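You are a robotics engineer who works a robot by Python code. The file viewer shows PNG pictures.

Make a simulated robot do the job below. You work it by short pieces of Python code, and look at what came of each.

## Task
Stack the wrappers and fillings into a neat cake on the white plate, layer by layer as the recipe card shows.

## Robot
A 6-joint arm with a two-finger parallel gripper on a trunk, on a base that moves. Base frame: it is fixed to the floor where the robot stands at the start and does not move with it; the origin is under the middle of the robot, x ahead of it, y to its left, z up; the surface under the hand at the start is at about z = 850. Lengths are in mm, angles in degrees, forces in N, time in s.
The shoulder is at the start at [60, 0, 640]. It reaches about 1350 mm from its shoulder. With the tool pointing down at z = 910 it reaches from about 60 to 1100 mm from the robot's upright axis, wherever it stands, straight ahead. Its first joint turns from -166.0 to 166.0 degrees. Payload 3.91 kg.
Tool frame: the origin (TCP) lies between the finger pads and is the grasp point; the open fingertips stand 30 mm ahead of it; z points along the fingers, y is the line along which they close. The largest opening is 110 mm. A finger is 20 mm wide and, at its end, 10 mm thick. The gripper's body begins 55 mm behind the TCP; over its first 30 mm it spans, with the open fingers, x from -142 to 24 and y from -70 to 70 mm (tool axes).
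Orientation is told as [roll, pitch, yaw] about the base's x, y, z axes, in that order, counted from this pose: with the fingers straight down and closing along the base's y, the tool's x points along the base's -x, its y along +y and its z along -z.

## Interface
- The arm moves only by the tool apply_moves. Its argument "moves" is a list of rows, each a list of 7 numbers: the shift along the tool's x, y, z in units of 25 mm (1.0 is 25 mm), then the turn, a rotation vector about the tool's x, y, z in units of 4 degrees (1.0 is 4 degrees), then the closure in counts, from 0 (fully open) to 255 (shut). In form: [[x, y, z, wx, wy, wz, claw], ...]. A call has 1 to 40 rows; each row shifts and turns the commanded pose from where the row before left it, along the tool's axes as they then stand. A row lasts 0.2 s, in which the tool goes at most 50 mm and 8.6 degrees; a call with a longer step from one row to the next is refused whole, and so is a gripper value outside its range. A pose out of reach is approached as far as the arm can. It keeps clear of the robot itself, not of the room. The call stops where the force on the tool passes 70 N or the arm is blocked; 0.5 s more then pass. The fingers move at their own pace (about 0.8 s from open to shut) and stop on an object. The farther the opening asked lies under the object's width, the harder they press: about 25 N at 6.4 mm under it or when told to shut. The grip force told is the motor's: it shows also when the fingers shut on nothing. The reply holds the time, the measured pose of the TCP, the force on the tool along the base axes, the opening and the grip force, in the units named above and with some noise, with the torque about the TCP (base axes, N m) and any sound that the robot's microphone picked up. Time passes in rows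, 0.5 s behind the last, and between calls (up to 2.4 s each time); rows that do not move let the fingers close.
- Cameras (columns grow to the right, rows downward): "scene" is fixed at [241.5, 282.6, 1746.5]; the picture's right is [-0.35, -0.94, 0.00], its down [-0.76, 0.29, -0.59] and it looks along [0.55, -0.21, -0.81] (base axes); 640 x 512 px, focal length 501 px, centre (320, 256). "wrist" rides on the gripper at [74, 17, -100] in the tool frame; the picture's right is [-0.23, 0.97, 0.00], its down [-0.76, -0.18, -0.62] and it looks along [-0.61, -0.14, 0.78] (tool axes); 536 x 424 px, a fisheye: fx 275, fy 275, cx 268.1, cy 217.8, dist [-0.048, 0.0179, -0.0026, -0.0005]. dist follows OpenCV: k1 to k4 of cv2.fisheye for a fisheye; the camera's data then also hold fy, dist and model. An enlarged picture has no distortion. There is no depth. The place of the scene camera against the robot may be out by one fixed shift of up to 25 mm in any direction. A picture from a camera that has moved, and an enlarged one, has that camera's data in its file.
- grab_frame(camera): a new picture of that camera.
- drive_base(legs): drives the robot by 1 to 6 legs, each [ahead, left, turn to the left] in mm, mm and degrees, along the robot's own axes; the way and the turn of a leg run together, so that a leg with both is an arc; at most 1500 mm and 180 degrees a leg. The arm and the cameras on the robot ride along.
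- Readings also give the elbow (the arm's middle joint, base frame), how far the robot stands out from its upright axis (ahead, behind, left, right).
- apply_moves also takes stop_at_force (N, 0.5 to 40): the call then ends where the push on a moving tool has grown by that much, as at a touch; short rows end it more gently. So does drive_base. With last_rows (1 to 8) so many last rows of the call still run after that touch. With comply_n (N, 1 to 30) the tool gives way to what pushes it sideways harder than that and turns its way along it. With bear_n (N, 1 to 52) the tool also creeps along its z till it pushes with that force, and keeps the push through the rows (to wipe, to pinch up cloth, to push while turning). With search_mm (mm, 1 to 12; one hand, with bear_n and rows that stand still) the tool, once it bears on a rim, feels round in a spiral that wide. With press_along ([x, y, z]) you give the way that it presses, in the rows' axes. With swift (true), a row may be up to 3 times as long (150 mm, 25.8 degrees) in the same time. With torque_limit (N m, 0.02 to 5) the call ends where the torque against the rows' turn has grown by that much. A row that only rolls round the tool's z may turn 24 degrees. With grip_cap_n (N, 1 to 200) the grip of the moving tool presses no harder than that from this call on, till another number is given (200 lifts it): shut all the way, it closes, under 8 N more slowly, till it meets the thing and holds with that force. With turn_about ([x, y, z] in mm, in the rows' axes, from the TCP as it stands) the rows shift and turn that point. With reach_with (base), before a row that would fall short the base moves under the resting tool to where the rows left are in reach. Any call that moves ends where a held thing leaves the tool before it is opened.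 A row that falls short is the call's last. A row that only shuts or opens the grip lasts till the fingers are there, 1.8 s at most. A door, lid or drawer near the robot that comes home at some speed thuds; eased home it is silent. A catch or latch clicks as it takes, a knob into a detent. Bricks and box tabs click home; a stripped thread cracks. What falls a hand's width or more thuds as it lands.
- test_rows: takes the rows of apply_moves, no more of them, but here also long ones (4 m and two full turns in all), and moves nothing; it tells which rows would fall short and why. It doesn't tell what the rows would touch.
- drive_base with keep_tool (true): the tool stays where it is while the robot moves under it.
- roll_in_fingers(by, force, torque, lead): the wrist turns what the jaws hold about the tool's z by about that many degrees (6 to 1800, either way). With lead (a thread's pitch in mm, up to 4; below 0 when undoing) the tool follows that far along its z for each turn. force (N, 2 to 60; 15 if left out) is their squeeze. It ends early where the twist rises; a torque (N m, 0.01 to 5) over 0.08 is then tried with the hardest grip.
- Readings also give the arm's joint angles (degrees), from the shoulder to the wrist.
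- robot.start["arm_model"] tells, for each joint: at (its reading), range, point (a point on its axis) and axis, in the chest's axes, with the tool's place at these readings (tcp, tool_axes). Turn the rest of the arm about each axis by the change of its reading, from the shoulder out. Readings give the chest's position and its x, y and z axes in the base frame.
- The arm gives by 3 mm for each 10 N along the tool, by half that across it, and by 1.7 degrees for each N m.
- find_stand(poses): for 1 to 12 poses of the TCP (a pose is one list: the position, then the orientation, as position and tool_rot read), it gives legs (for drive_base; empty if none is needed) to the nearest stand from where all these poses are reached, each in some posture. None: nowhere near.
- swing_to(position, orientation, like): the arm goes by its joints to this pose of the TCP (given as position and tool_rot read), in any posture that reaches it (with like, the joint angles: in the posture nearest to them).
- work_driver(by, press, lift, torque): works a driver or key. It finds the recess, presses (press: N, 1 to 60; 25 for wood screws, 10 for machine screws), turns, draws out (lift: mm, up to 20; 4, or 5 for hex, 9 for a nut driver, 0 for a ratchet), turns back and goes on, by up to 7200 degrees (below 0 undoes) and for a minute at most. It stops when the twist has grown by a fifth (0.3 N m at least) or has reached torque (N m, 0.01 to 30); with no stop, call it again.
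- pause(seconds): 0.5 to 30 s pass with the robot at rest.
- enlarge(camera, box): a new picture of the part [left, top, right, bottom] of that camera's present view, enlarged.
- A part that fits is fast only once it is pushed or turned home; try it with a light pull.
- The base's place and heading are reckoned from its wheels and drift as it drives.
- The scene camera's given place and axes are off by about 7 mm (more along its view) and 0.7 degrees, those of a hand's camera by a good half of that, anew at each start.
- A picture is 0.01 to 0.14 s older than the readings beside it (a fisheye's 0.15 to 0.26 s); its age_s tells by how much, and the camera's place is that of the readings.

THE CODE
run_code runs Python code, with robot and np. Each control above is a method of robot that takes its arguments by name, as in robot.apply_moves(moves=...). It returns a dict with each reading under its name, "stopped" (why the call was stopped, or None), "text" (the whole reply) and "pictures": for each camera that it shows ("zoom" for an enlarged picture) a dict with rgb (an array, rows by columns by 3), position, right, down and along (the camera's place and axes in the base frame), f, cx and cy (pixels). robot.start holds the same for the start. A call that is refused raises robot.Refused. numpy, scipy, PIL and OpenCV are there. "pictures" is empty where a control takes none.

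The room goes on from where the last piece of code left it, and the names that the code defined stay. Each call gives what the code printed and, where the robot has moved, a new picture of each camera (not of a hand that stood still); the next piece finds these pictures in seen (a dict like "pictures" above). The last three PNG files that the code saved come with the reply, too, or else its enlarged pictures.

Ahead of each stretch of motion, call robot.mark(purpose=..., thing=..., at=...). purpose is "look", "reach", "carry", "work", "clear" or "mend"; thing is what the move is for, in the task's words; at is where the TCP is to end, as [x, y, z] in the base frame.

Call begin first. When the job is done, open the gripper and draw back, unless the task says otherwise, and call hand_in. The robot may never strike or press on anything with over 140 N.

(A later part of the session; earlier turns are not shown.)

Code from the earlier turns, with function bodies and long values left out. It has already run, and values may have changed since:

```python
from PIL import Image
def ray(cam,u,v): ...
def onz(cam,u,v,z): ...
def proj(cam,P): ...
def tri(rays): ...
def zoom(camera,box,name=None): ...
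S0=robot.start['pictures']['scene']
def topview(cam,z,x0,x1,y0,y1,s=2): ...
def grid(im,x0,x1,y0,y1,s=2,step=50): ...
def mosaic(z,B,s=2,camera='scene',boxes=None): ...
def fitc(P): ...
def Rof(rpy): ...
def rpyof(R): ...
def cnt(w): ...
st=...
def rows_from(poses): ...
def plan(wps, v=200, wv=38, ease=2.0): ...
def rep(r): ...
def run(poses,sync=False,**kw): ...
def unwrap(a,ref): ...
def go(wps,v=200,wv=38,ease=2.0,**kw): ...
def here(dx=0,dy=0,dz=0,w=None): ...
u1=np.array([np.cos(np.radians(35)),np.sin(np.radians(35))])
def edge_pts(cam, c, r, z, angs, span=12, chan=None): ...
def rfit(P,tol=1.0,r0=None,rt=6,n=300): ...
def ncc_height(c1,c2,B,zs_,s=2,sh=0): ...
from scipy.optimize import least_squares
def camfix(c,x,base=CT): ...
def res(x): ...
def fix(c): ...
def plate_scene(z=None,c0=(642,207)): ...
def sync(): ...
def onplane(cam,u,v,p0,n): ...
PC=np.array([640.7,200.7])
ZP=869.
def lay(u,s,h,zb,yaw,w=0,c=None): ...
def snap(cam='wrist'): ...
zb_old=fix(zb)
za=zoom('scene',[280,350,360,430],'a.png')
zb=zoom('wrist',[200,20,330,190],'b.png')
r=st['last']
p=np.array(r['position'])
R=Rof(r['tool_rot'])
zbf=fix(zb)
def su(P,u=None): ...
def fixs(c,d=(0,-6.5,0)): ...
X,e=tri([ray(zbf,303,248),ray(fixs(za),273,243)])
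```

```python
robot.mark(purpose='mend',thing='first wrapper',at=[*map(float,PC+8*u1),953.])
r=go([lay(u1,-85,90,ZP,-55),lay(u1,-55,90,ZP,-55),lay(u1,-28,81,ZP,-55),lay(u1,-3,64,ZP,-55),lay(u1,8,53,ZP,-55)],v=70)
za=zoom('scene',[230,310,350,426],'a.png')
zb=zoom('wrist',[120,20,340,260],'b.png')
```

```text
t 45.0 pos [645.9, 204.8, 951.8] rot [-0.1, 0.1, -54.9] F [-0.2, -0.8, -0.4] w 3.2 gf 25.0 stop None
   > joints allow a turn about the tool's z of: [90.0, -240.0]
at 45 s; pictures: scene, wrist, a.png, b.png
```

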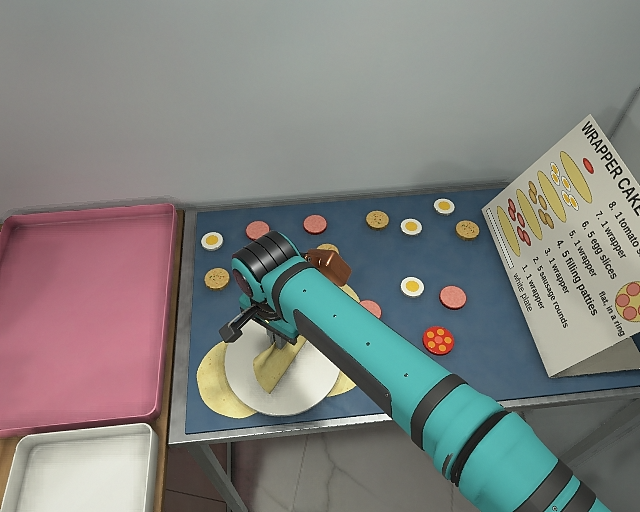

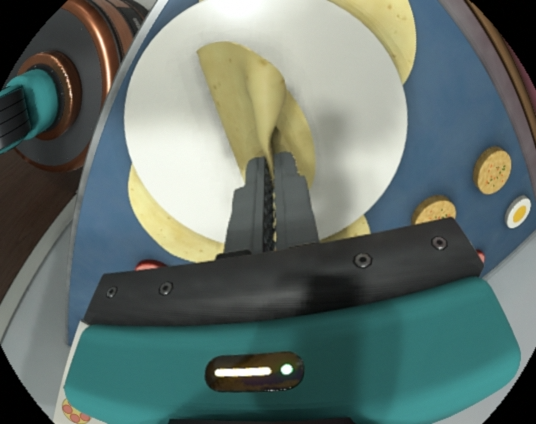

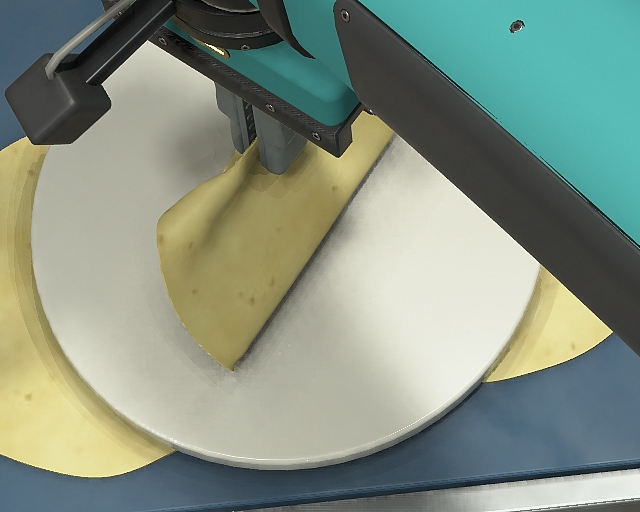

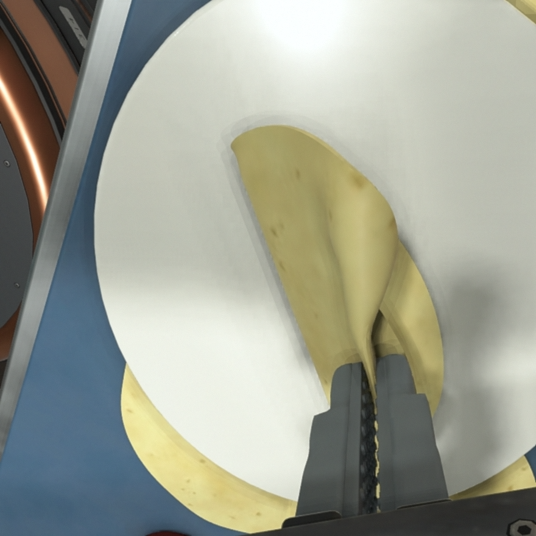

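```python
def uvec(a): return np.array([np.cos(np.radians(a)),np.sin(np.radians(a))])
def tipq(xy,z,roll,yaw,w=0,pitch=0):
    R=Rof([roll,pitch,yaw]);return [*(np.array([*xy,z])-30*R[:,2]),roll,pitch,yaw,w]
def lay2(a,s,h,tilt,zb,w=0,side=1,c=None,v=0):
    # a: direction from the wrapper's centre to the pinch; side=1: tool +y along it
    yaw=a-90 if side==1 else a+90
    return tipq((PC if c is None else c)+s*uvec(a)+v*uvec(a+90),zb+h,-tilt*side,yaw,w)
P=plan([lay2(45,0,100,0,ZP),lay2(75,-10,122,25,ZP),lay2(105,-25,110,70,ZP)],v=90,wv=34)
print(len(P),robot.test_rows(moves=rows_from(P))['text'])
```

```text
19 every row is in reach
at 45 s; pictures: scene, wrist
```

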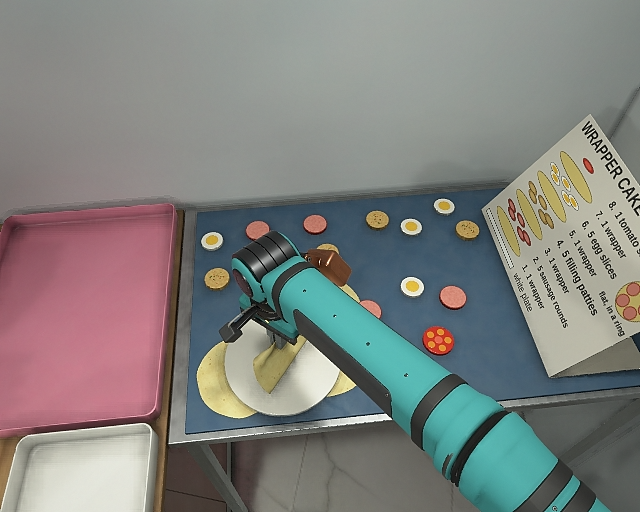

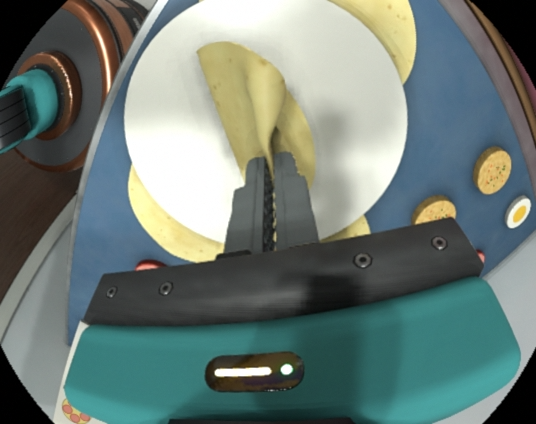

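```python
robot.mark(purpose='mend',thing='first wrapper',at=[float(x) for x in P[-1][:3]])
r=run(P)
print(r['joint angles'],r['elbow'])
za=zoom('scene',[220,300,370,426],'a.png')
zb=zoom('wrist',[140,10,400,260],'b.png')
```

```text
t 49.3 pos [639.4, 203.3, 988.8] rot [-70.1, -0.2, 15.1] F [0.3, 0.7, -0.2] w 3.2 gf 24.7 stop None
   > joints allow a turn about the tool's z of: [140.0, -190.0]
[-36.4, 7.9, 0.0, 103.8, -63.2, 100.9, 28.5] [164.1, 74.1, 1219.8]
at 50 s; pictures: scene, wrist, a.png, b.png
```

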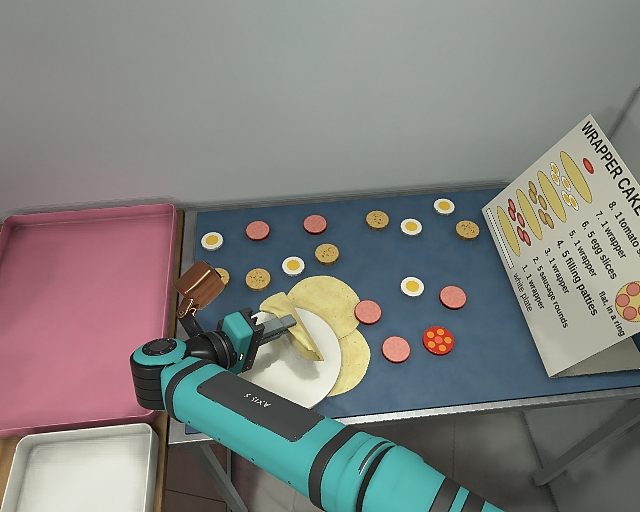

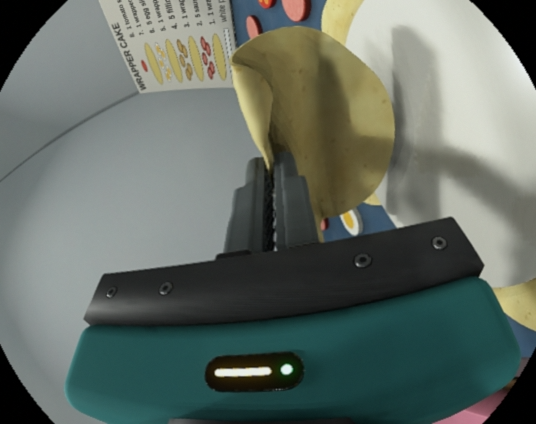

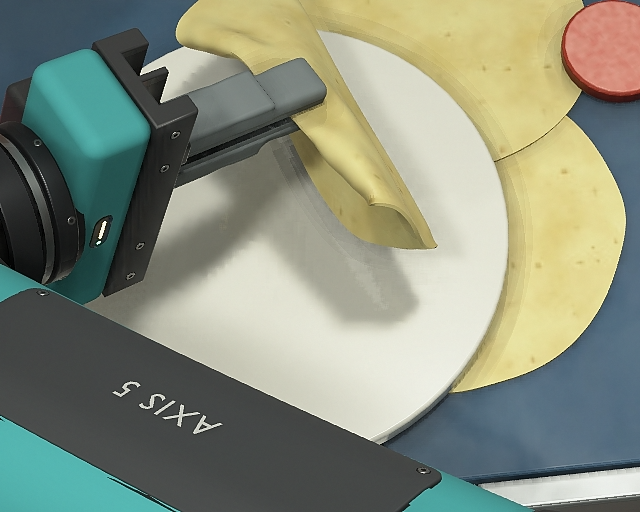

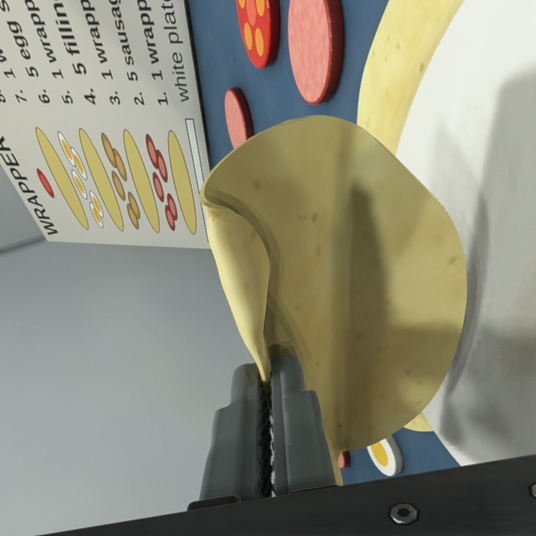

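```python
def dens(pts,n=20):
    pts=np.array(pts,float);return np.vstack([np.linspace(a,b,n,endpoint=False) for a,b in zip(pts[:-1],pts[1:])])
def match(c1,pts1,c2,out2,u):
    D=dens(out2);R2=[ray(c2,*q) for q in D]
    for q in pts1:
        o,d=ray(c1,*q)
        e=np.array([np.cross(d,d2)@(o2-o)/np.linalg.norm(np.cross(d,d2)) for o2,d2 in R2])
        idx=np.where(np.sign(e[1:])!=np.sign(e[:-1]))[0]
        print(q,[su(tri([(o,d),R2[i]])[0],u) for i in idx] if len(idx) else ('near',su(tri([(o,d),R2[np.argmin(abs(e))]])[0],u),abs(e).min().round(1)))
u2=uvec(105)
wo=[(203,200),(215,165),(250,137),(290,120),(320,115),(360,124),(400,157),(440,203),(460,245),(467,285),(462,335),(445,380),(410,422),(375,445),(340,452)]
match(fixs(za),[(372,203),(395,207),(420,228),(437,246),(420,248),(400,248),(365,240),(335,215),(310,178),(295,148)],fix(zb),wo,u2)
print(su(np.array(r['position'])+30*Rof(r['tool_rot'])[:,2],u2))
```

```text
(372, 203) [array([-45.2,  17.4,   5.1])]
(395, 207) [array([-24.9,  66.7, 111.1]), array([-53. ,  25. ,   4.3])]
(420, 228) [array([-32.6,  73.6,  93.4]), array([-51. ,  47.8,  23.9])]
(437, 246) ('near', array([-45.3,  68.4,  49.8]), np.float64(0.3))
(420, 248) [array([-32.3,  74. ,  74.5]), array([-38.5,  65.4,  50.5])]
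(400, 248) [array([-21.9,  74.1,  88.5]), array([-32.7,  58.5,  45.5])]
(365, 240) [array([ -7. ,  71. , 109.9]), array([-25. ,  42.2,  34.4])]
(335, 215) [array([-23.7,  19.5,  22.5])]
(310, 178) [array([-26.1,  -4.3,  17. ])]
(295, 148) [array([-29.3, -21.8,  15.6])]
[-25.4   0.5 109.6]
at 50 s; pictures: none, as the robot has not moved
```

```python
P=plan([lay2(105,-112,108,70,ZP),lay2(105,-126,95,70,ZP),lay2(105,-120,87,70,ZP),lay2(105,-100,86,70,ZP),lay2(105,-70,80,68,ZP),lay2(105,-45,66,62,ZP)],v=[90,50,40,50,50,50])
print(len(P),robot.test_rows(moves=rows_from(P))['text'])
robot.mark(purpose='mend',thing='first wrapper',at=[float(x) for x in P[-1][:3]])
r=run(P)
za=zoom('scene',[260,290,390,410],'a.png')
zb=zoom('wrist',[170,10,430,260],'b.png')
```

```text
18 every row is in reach
t 54.2 pos [644.4, 181.6, 948.4] rot [-62.2, -0.1, 15.2] F [-0.3, -0.3, -0.3] w 3.2 gf 25.0 stop None
   > joints allow a turn about the tool's z of: [140.0, -200.0]
at 55 s; pictures: scene, wrist, a.png, b.png
```

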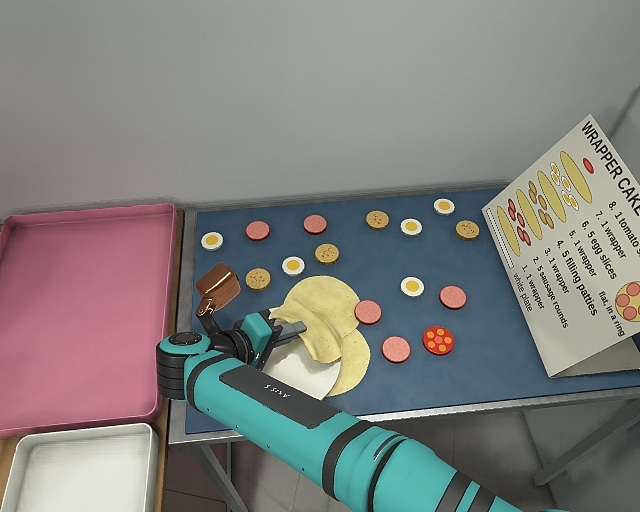

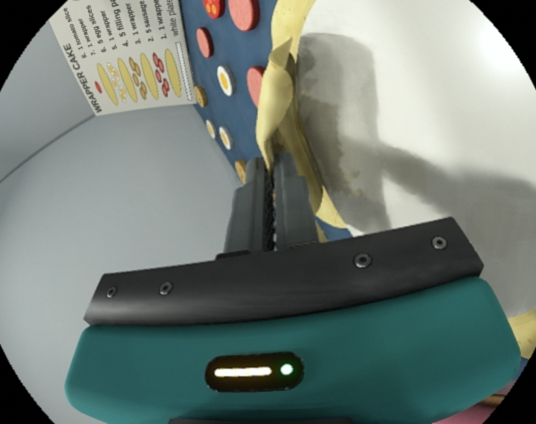

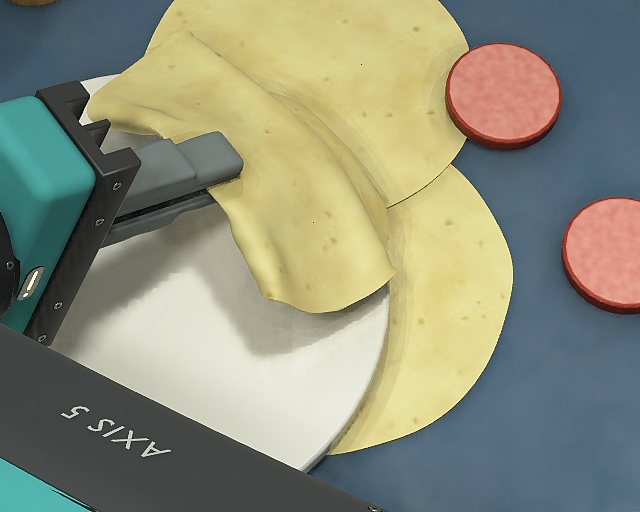

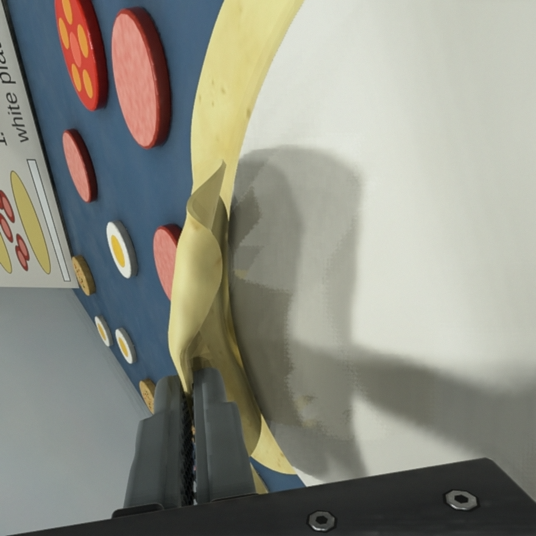

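```python
P=plan([lay2(105,-25,47,55,ZP),lay2(105,-5,28,42,ZP),lay2(105,20,12,25,ZP)],v=50,wv=25)
robot.mark(purpose='carry',thing='first wrapper',at=[float(x) for x in P[-1][:3]])
r=run(P)
za=zoom('scene',[230,300,370,426],'a.png')
zb=zoom('wrist',[80,10,360,260],'b.png')
Wc=snap()
B=(510,770,70,330)
Image.fromarray(grid(topview(Wc,872,*B,3),*B,3)).save('c.png')
```

```text
t 57.9 pos [630.4, 232.1, 908.9] rot [-25.1, 0.0, 15.1] F [-0.6, 0.2, 0.1] w 3.2 gf 24.8 stop None
   > joints allow a turn about the tool's z of: [150.0, -190.0]
at 58 s; pictures: scene, wrist, a.png, b.png, c.png
```

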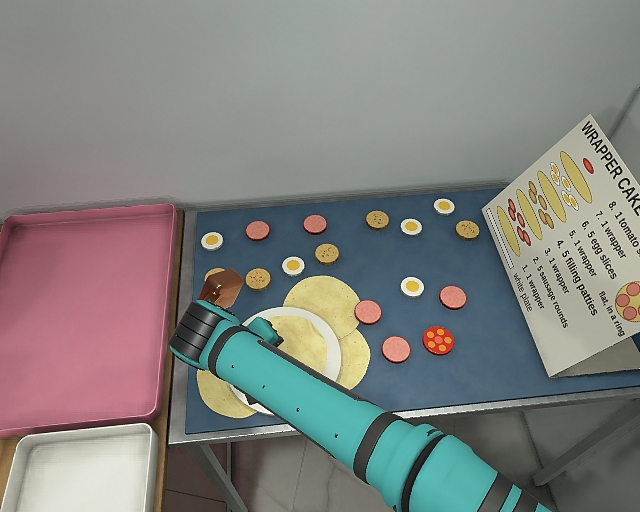

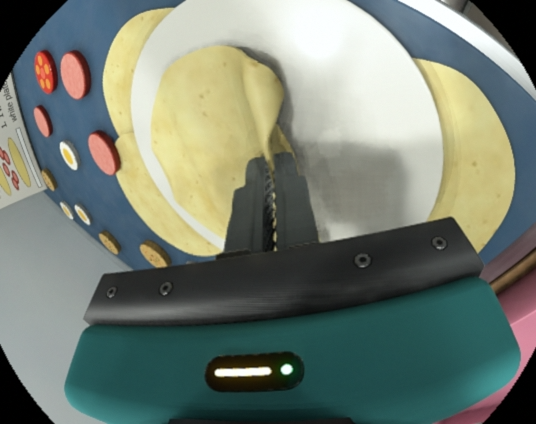

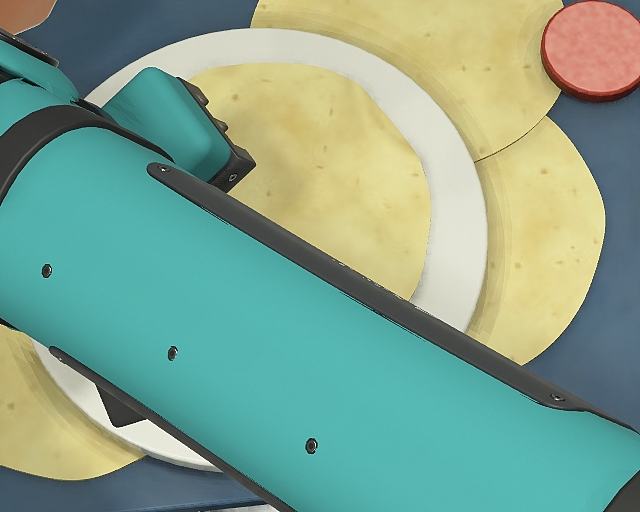

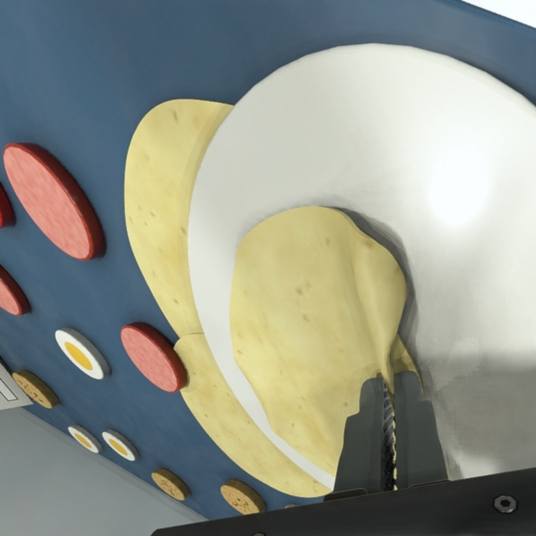

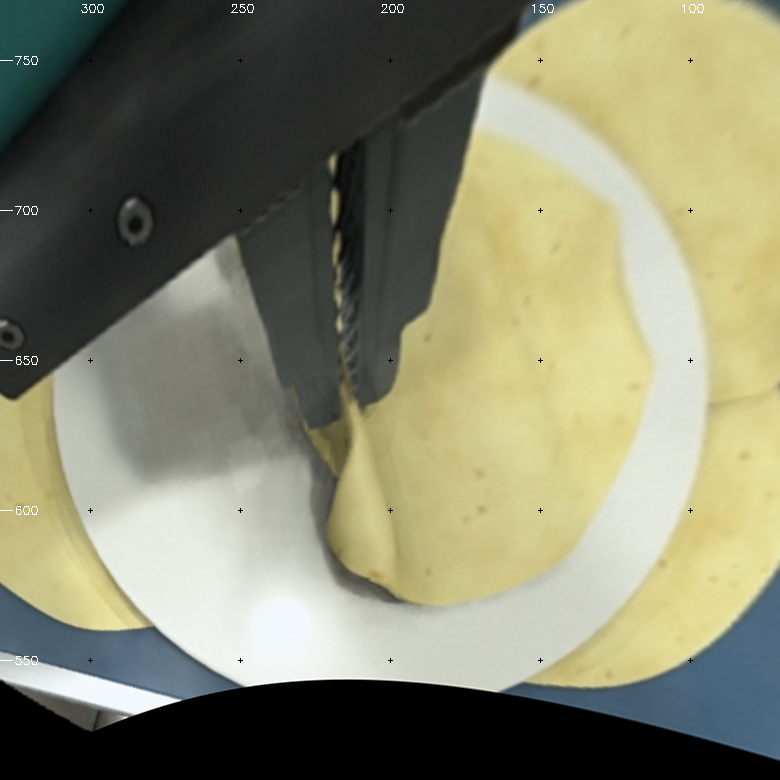

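```python
def wrap_fit(cam,z,c0,angs,span=16,chan=[1,0,-1],r0=80):
    E=edge_pts(cam,c0,r0,z,angs,span,chan=chan);E=E[E[:,2]>np.median(E[:,2])*0.5]
    s=least_squares(lambda c:np.linalg.norm(E[:,:2]-c,axis=1)-r0,np.array(c0,float),loss='soft_l1',f_scale=1.5)
    return s.x.round(1),np.std(s.fun).round(1),len(E)
print('scene plate',plate_scene(za))
print('scene wrapper',wrap_fit(za,868,(645,196),range(-100,10,3)))
print('wrist plate',rfit(edge_pts(Wc,PC,110,869,range(0,360,3),12,chan=[0,0,1]),r0=110,rt=12))
print('wrist wrapper',wrap_fit(Wc,871,(643,188),range(-170,-25,3)))
z=zoom('scene',[295,315,345,365],'a.png')
z=zoom('wrist',[135,110,215,220],'b.png')
```

```text
scene plate (array([641.6, 206.9]), np.float64(110.0), np.float64(0.23), 77, 109)
scene wrapper (array([649.9, 200.8]), np.float64(1.1), 37)
wrist plate (array([644.2, 202.1]), np.float64(112.0), np.float64(0.37), 67, 99)
wrist wrapper (array([648.7, 192.4]), np.float64(2.4), 49)
at 58 s; pictures: a.png, b.png
```

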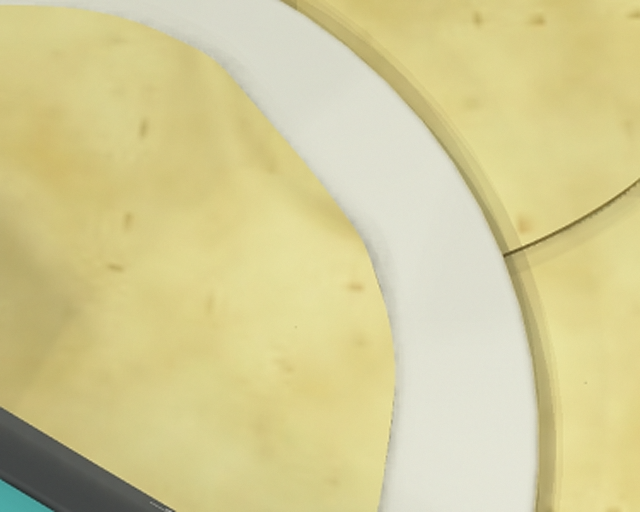

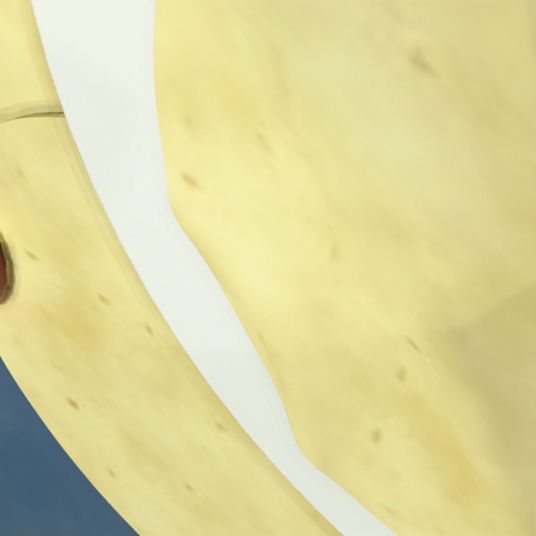

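```python
q=lay2(105,31,4,0,ZP,v=6)
robot.mark(purpose='carry',thing='first wrapper',at=[float(x) for x in q[:3]])
r=go([q],v=30,wv=25)
def spread(u,w1,bear=3,w0=3.2,step=5,pre=2):
    n=int(np.ceil((w1-w0)/step));P=[here()]*pre
    for w in np.linspace(w0,w1,n+1)[1:]:
        P.append(here(dx=u[0]*(w-w0)/2,dy=u[1]*(w-w0)/2,w=w))
    return run(P,bear_n=bear,sync=True)
robot.mark(purpose='work',thing='first wrapper',at=[*map(float,np.array(q[:2])+18*u2),901.])
r=spread(u2,40)
zb=zoom('wrist',[110,10,400,260],'b.png')
Wc=snap()
B=(510,770,70,330)
Image.fromarray(grid(topview(Wc,871,*B,3),*B,3)).save('c.png')
```

```text
t 59.7 pos [626.4, 227.1, 904.5] rot [0.0, -0.2, 15.1] F [0.5, -1.2, 4.8] w 3.2 gf 24.7 stop None
   > joints allow a turn about the tool's z of: [160.0, -180.0]
t 62.1 pos [621.0, 245.0, 904.9] rot [-0.1, -0.3, 15.1] F [-0.8, -1.4, 3.6] w 40.2 gf 0.8 stop None
   > joints allow a turn about the tool's z of: [160.0, -180.0]
at 62 s; pictures: scene, wrist, b.png, c.png
```

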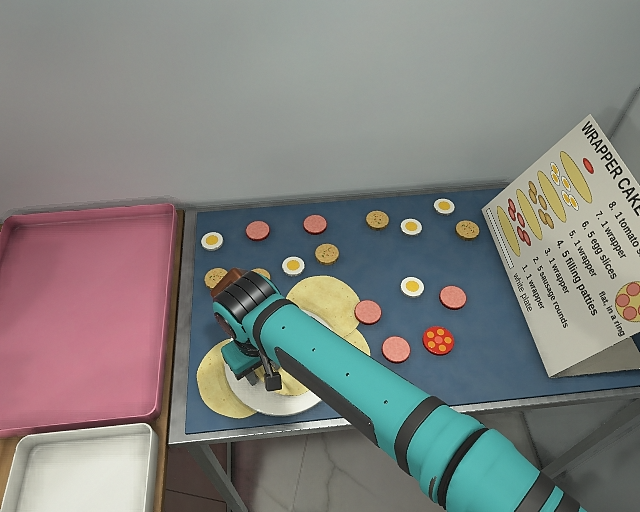

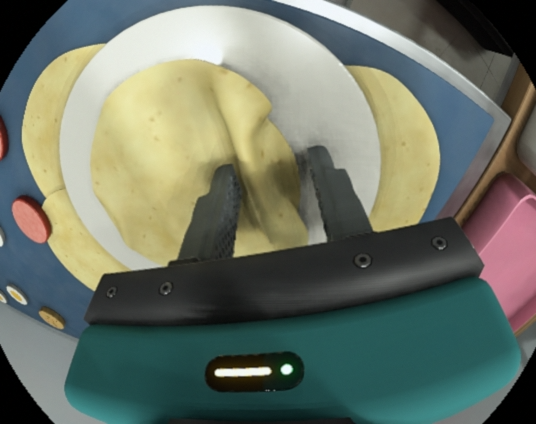

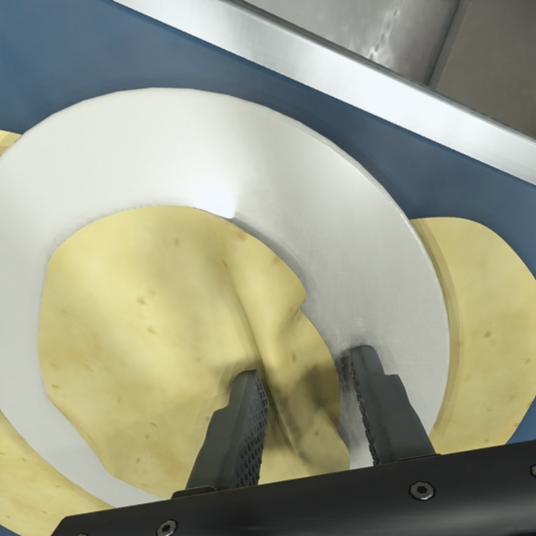

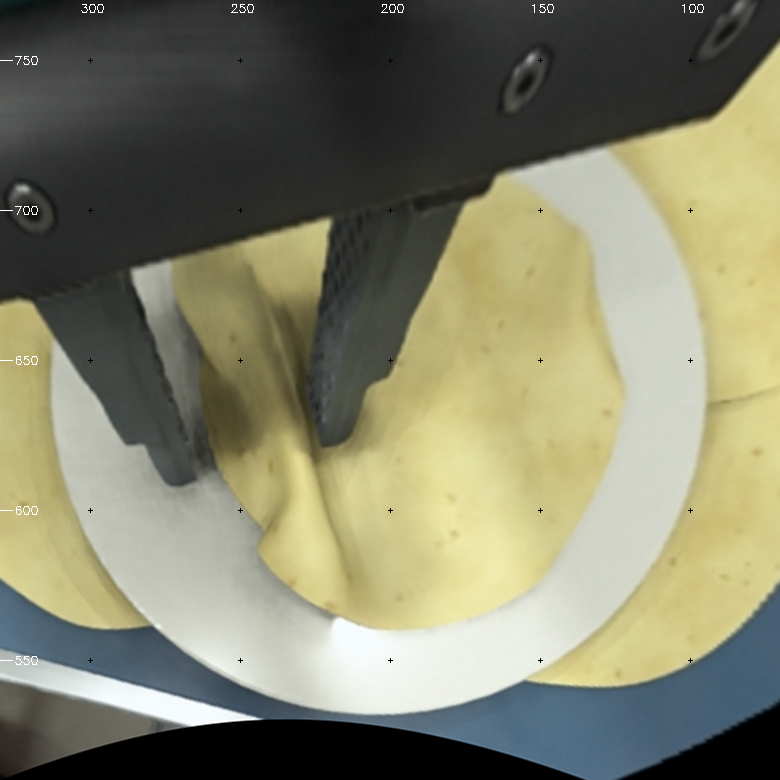

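```python
Wa=Wc;zba=fix(zb)
print(su(st['p'],u2))
st['rpy']=np.array([0,0,15.])
q=lay2(105,37,27,0,ZP,v=3,w=4)
robot.mark(purpose='mend',thing='first wrapper',at=[float(x) for x in q[:3]])
r=go([here(dz=17,w=38),q],v=40)
zb=zoom('wrist',[150,30,370,260],'b.png')
za=zoom('scene',[225,320,330,410],'a.png')
Wc=snap()
B=(510,770,70,330)
Image.fromarray(grid(topview(Wc,873,*B,3),*B,3)).save('c.png')
```

```text
[47.9  7.6 35.9]
t 63.7 pos [628.2, 236.7, 924.1] rot [-0.1, 0.0, 15.1] F [0.7, -0.3, -0.4] w 3.4 gf 0.2 stop None
   > joints allow a turn about the tool's z of: [160.0, -180.0]
at 64 s; pictures: scene, wrist, b.png, a.png, c.png
```

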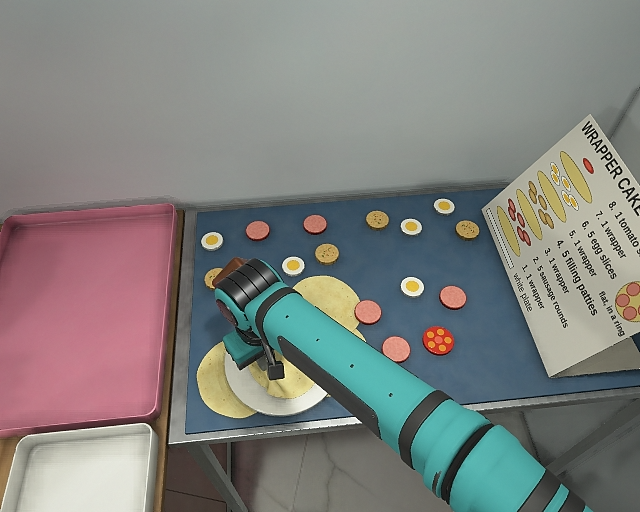

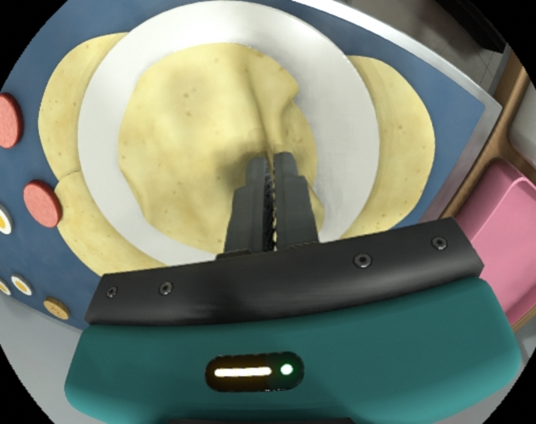

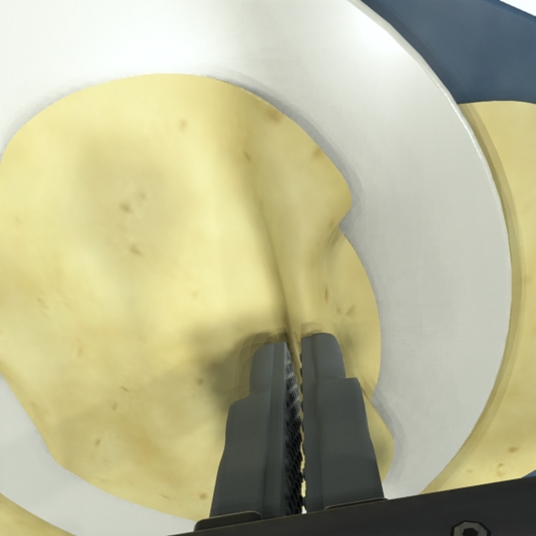

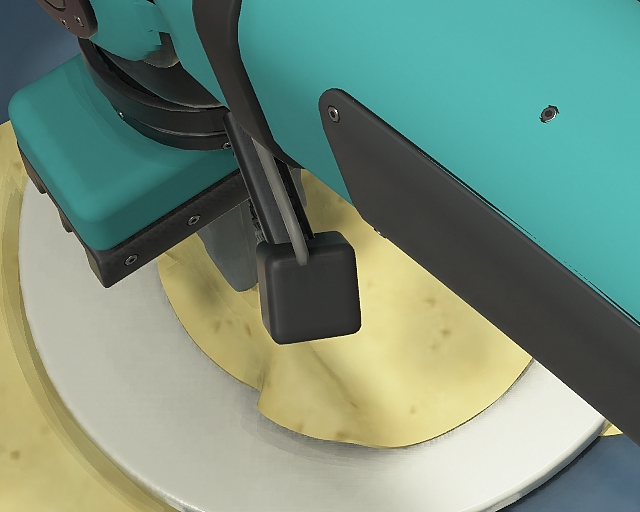

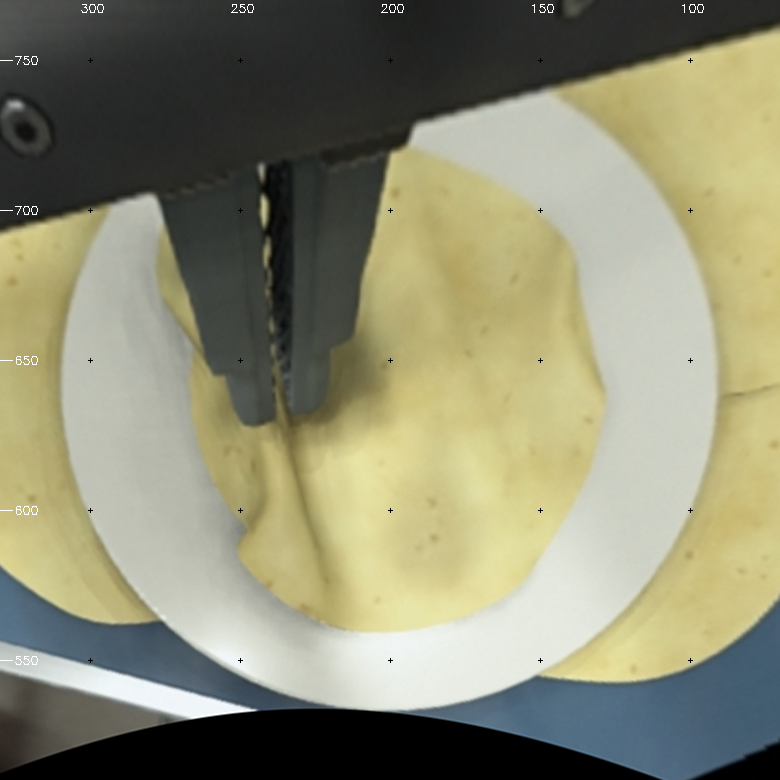

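```python
sync()
robot.mark(purpose='work',thing='first wrapper',at=[*map(float,st['p'][:2]+10*u2),905.])
a=lambda s,dz:here(dx=s*u2[0],dy=s*u2[1],dz=dz)
r=go([a(5,-5),a(9,-12),a(10,-19.5)],v=25)
zb=zoom('wrist',[110,20,370,260],'b.png')
za=zoom('scene',[225,320,330,410],'a.png')
Wc=snap()
Image.fromarray(grid(topview(Wc,873,*B,3),*B,3)).save('c.png')
```

```text
t 65.5 pos [626.5, 248.4, 904.1] rot [-0.1, 0.1, 15.1] F [0.1, -0.2, 1.0] w 3.4 gf 0.1 stop None
   > joints allow a turn about the tool's z of: [160.0, -180.0]
at 66 s; pictures: scene, wrist, b.png, a.png, c.png
```

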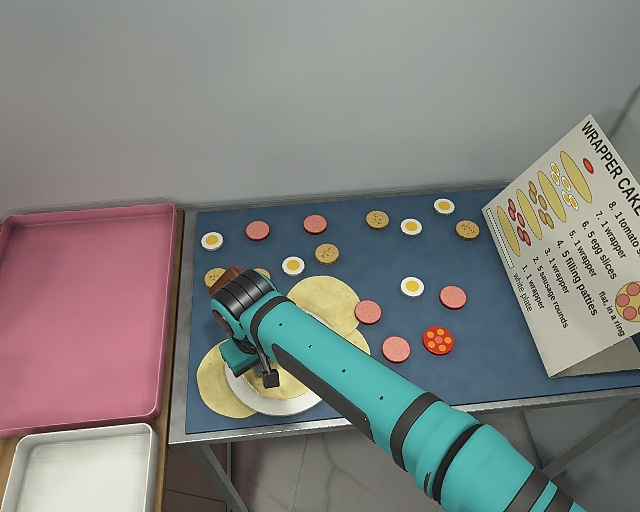

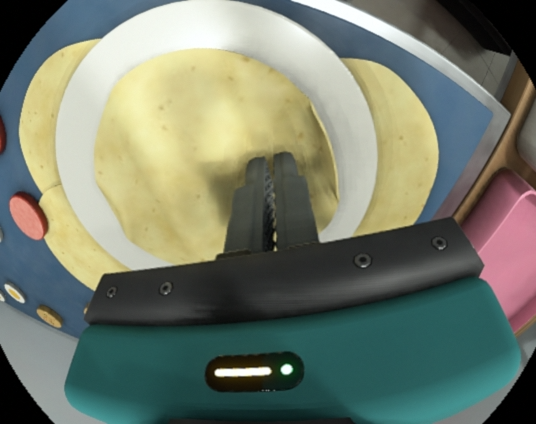

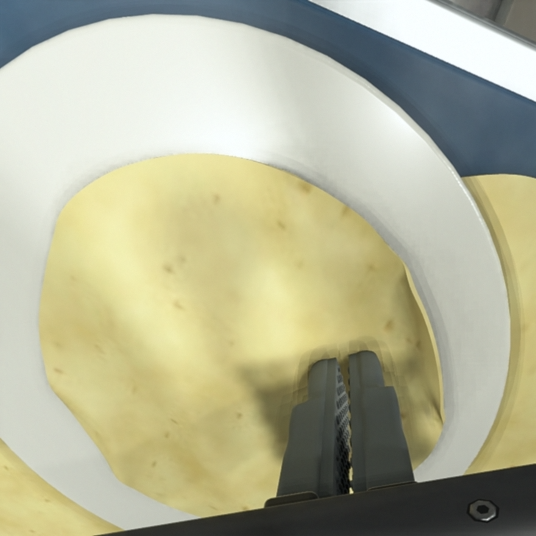

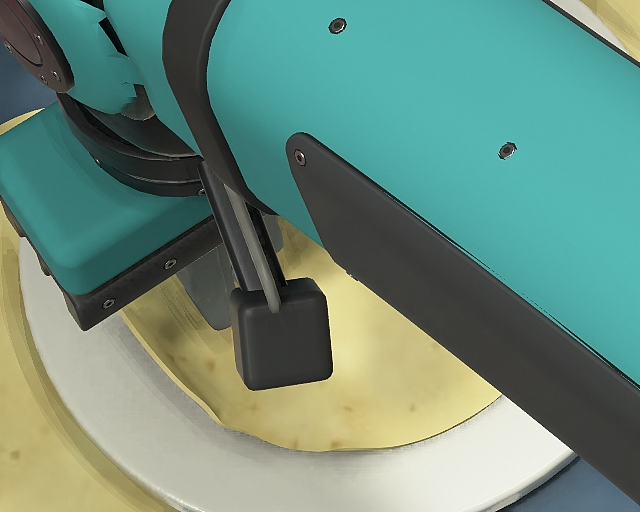

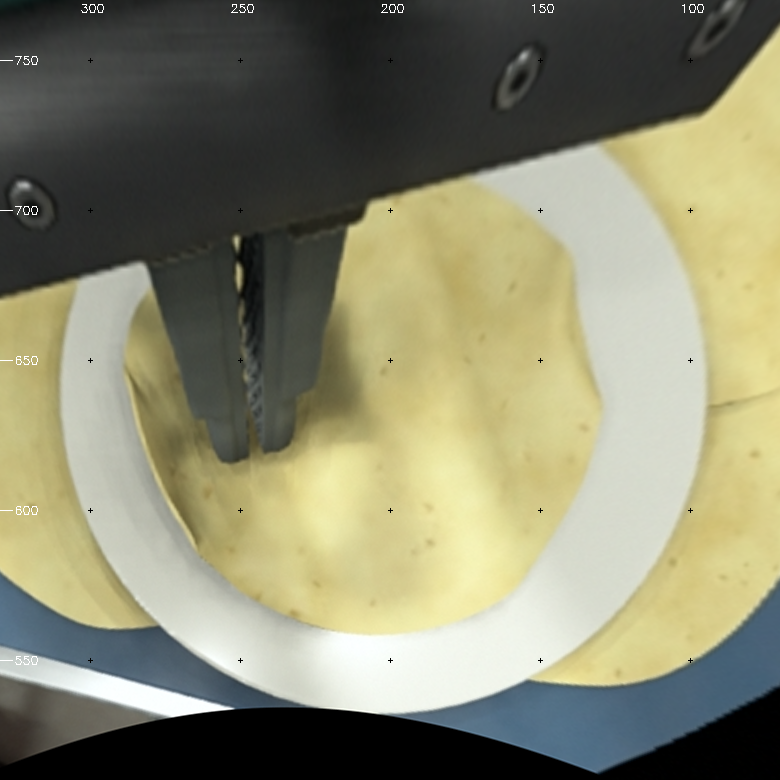

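```python
pc=rfit(edge_pts(Wc,PC,110,872,range(0,360,3),12,chan=[0,0,1]),r0=110,rt=12);print(pc)
print(wrap_fit(Wc,874,(638,208),list(range(150,255,3))+list(range(-50,-25,3))+list(range(50,62,3))))
zp=zoom('scene',[215,300,345,420],'a.png')
print(plate_scene(zp), wrap_fit(zp,870,(638,214),range(150,230,3)))
```

```text
(array([641. , 202.2]), np.float64(108.6), np.float64(0.34), 70, 105)
(array([638.9, 209. ]), np.float64(1.6), 37)
(array([642.1, 207.3]), np.float64(110.0), np.float64(0.2), 41, 113) (array([638.8, 207.9]), np.float64(0.4), 18)
at 66 s; pictures: a.png
```

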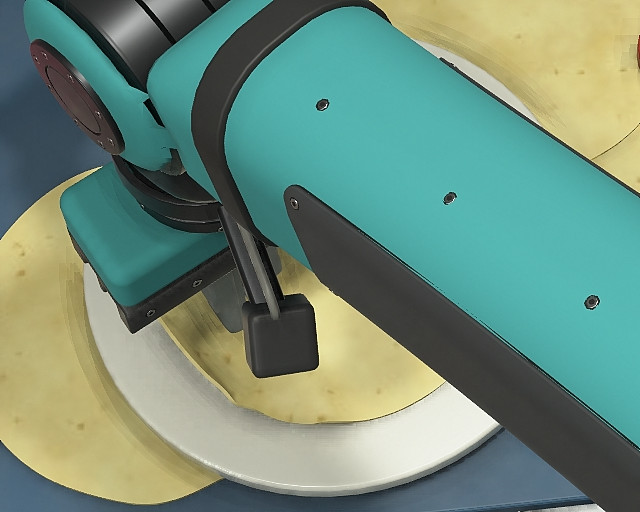

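```python
sync()
p0=st['p'].copy()
P=[here()]
for t in np.linspace(0,1,7)[1:]:
    w=3.4+t*29;s=t*(14.5-5)
    P.append([p0[0]+s*u2[0]+2*t,p0[1]+s*u2[1],p0[2],1.5*min(1,2*t),0,15,w])
P+= [P[-1]]*2
robot.mark(purpose='work',thing='first wrapper',at=[float(x) for x in P[-1][:3]])
r=run(P,bear_n=4,sync=True)
zb=zoom('wrist',[90,20,370,260],'b.png')
Wc=snap()
Image.fromarray(grid(topview(Wc,873,*B,3),*B,3)).save('c.png')
```

```text
t 67.6 pos [624.6, 256.4, 905.6] rot [1.2, -0.1, 14.9] F [0.0, -0.1, 4.9] w 32.6 gf 1.2 stop None
   > mean force: [0.37, -1.07, 4.23]
   > joints allow a turn about the tool's z of: [160.0, -180.0]
at 68 s; pictures: scene, wrist, b.png, c.png
```

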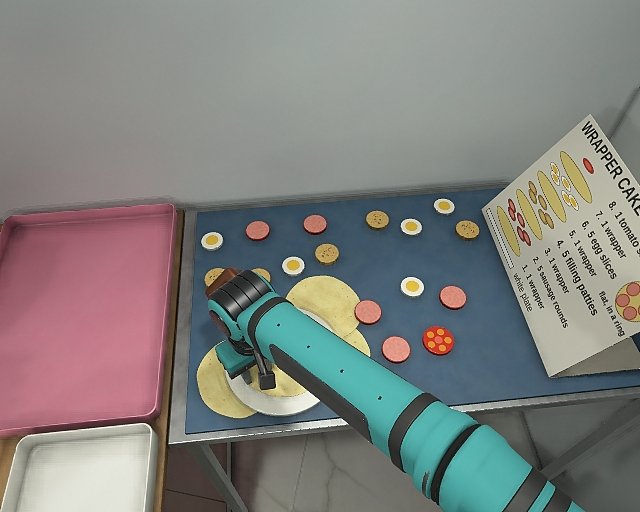

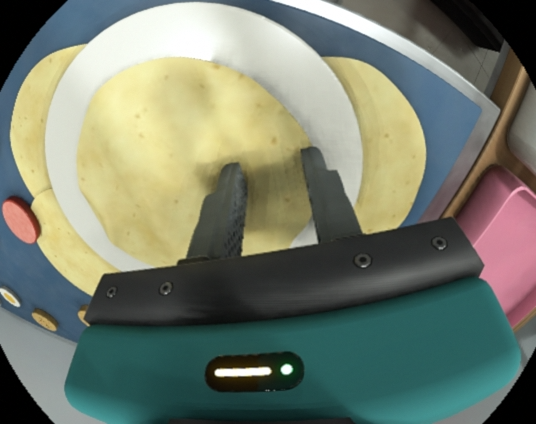

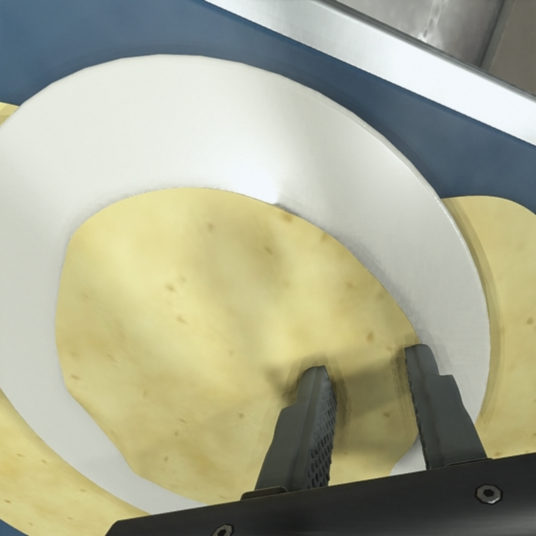

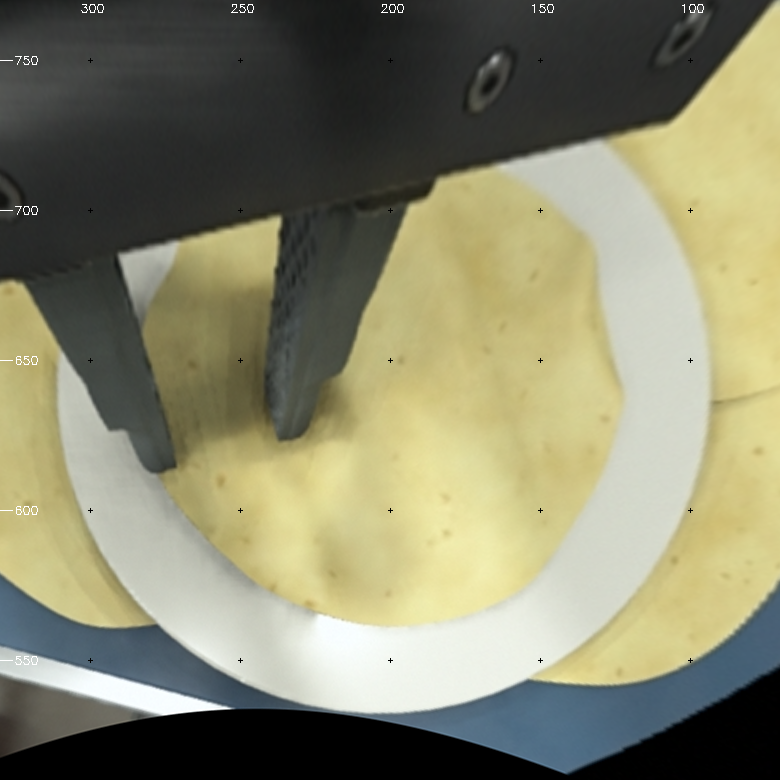

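```python
ZM=858.5
SOFF=np.array([-1,-5.6,5.])
def fixs(c): return {**c,'position':np.array(c['position'])+SOFF}
def cyl_fit(cam,c0,r0,h0,zb,chan=[1,0.3,-1.3],fixh=False,angs=range(0,360,6),span=11):
    C=np.array(cam['position']);H=C[2]-zb
    k=h0/(H-h0);cm=np.array(c0)+0.5*k*(np.array(c0)-C[:2])
    # outermost strong step from thing to blue mat
    E=edge_pts(cam,cm,r0+2,zb,angs,span,chan=chan)
    if len(E)<10: return None
    E=E[E[:,2]>np.median(E[:,2])*0.25][:,:2]
    def f(x):
        c,r,h=x[:2],x[2],(h0 if fixh else x[3]);k=h/(H-h);c2=c+k*(c-C[:2]);ax=c2-c
        t=np.clip((E-c)@ax/(ax@ax+1e-9),0,1)
        return np.r_[np.linalg.norm(E-c-t[:,None]*ax,axis=1)-r*(1+k*t),(x[3]-h0)*0.02]
    s=least_squares(f,[*c0,r0,h0],loss='cauchy',f_scale=0.5)
    return np.r_[s.x,np.median(abs(s.fun)),len(E)].round(1)
F0={'sA':(582,-8),'sB':(645,-168),'sC':(677,10),'sD':(930,30),'sE':(958,158),
 'pA':(862,277),'pB':(833,194),'pC':(843,34),'pD':(891,-108),'pE':(793,-288),
 'eA':(968,262),'eB':(840,115),'eC':(701,-102),'eD':(847,-172),'eE':(876,-274),'t':(572,-93)}
RH={'s':(27.5,8),'p':(26,11),'e':(24,8),'t':(30.5,7)}
FS={}
for k,c in F0.items():
    uv=proj(fixs(S0),[*c,ZM+4]);z=fixs(zoom('scene',[uv[0]-50,uv[1]-40,uv[0]+50,uv[1]+40]))
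    ch=[1,0.3,-1.0] if k[0]!='e' else [1,0.5,-0.3]
    FS[k]=cyl_fit(z,c,*RH[k[0]],ZM,chan=ch);print(k,FS[k])
zoom('scene',[170,180,300,280],'a.png');zoom('scene',[400,160,530,260],'b.png');zoom('scene',[330,180,430,260],'c.png');
```

```text
sA [ 5.857e+02 -1.070e+01  2.760e+01 -0.000e+00  1.000e-01  6.000e+01]
sB [ 6.506e+02 -1.728e+02  2.750e+01 -0.000e+00  1.000e-01  6.000e+01]
sC [6.805e+02 6.600e+00 2.730e+01 0.000e+00 2.000e-01 5.500e+01]
sD [9.36e+02 2.76e+01 2.74e+01 0.00e+00 1.00e-01 6.00e+01]
sE [ 9.647e+02  1.570e+02  2.740e+01 -0.000e+00  2.000e-01  6.000e+01]
pA [ 8.693e+02  2.759e+02  2.590e+01 -0.000e+00  3.000e-01  5.200e+01]
pB [8.338e+02 1.922e+02 2.340e+01 7.600e+00 6.000e-01 4.700e+01]
pC [8.417e+02 3.460e+01 2.580e+01 9.400e+00 1.000e-01 6.000e+01]
pD [ 8.98e+02 -1.13e+02  2.60e+01  0.00e+00  1.00e-01  6.00e+01]
pE [ 7.981e+02 -2.938e+02  2.600e+01  0.000e+00  1.000e-01  6.000e+01]
eA [ 9.722e+02  2.615e+02  2.390e+01 -0.000e+00  1.000e-01  6.000e+01]
eB [ 8.427e+02  1.126e+02  2.400e+01 -0.000e+00  1.000e-01  6.000e+01]
eC [ 7.032e+02 -1.050e+02  2.400e+01  0.000e+00  1.000e-01  6.000e+01]
eD [ 8.502e+02 -1.764e+02  2.390e+01  0.000e+00  1.000e-01  6.000e+01]
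eE [ 8.792e+02 -2.782e+02  2.390e+01 -0.000e+00  1.000e-01  6.000e+01]
t [ 5.735e+02 -9.660e+01  3.010e+01  0.000e+00  1.000e-01  6.000e+01]
at 68 s; pictures: a.png, b.png, c.png
```

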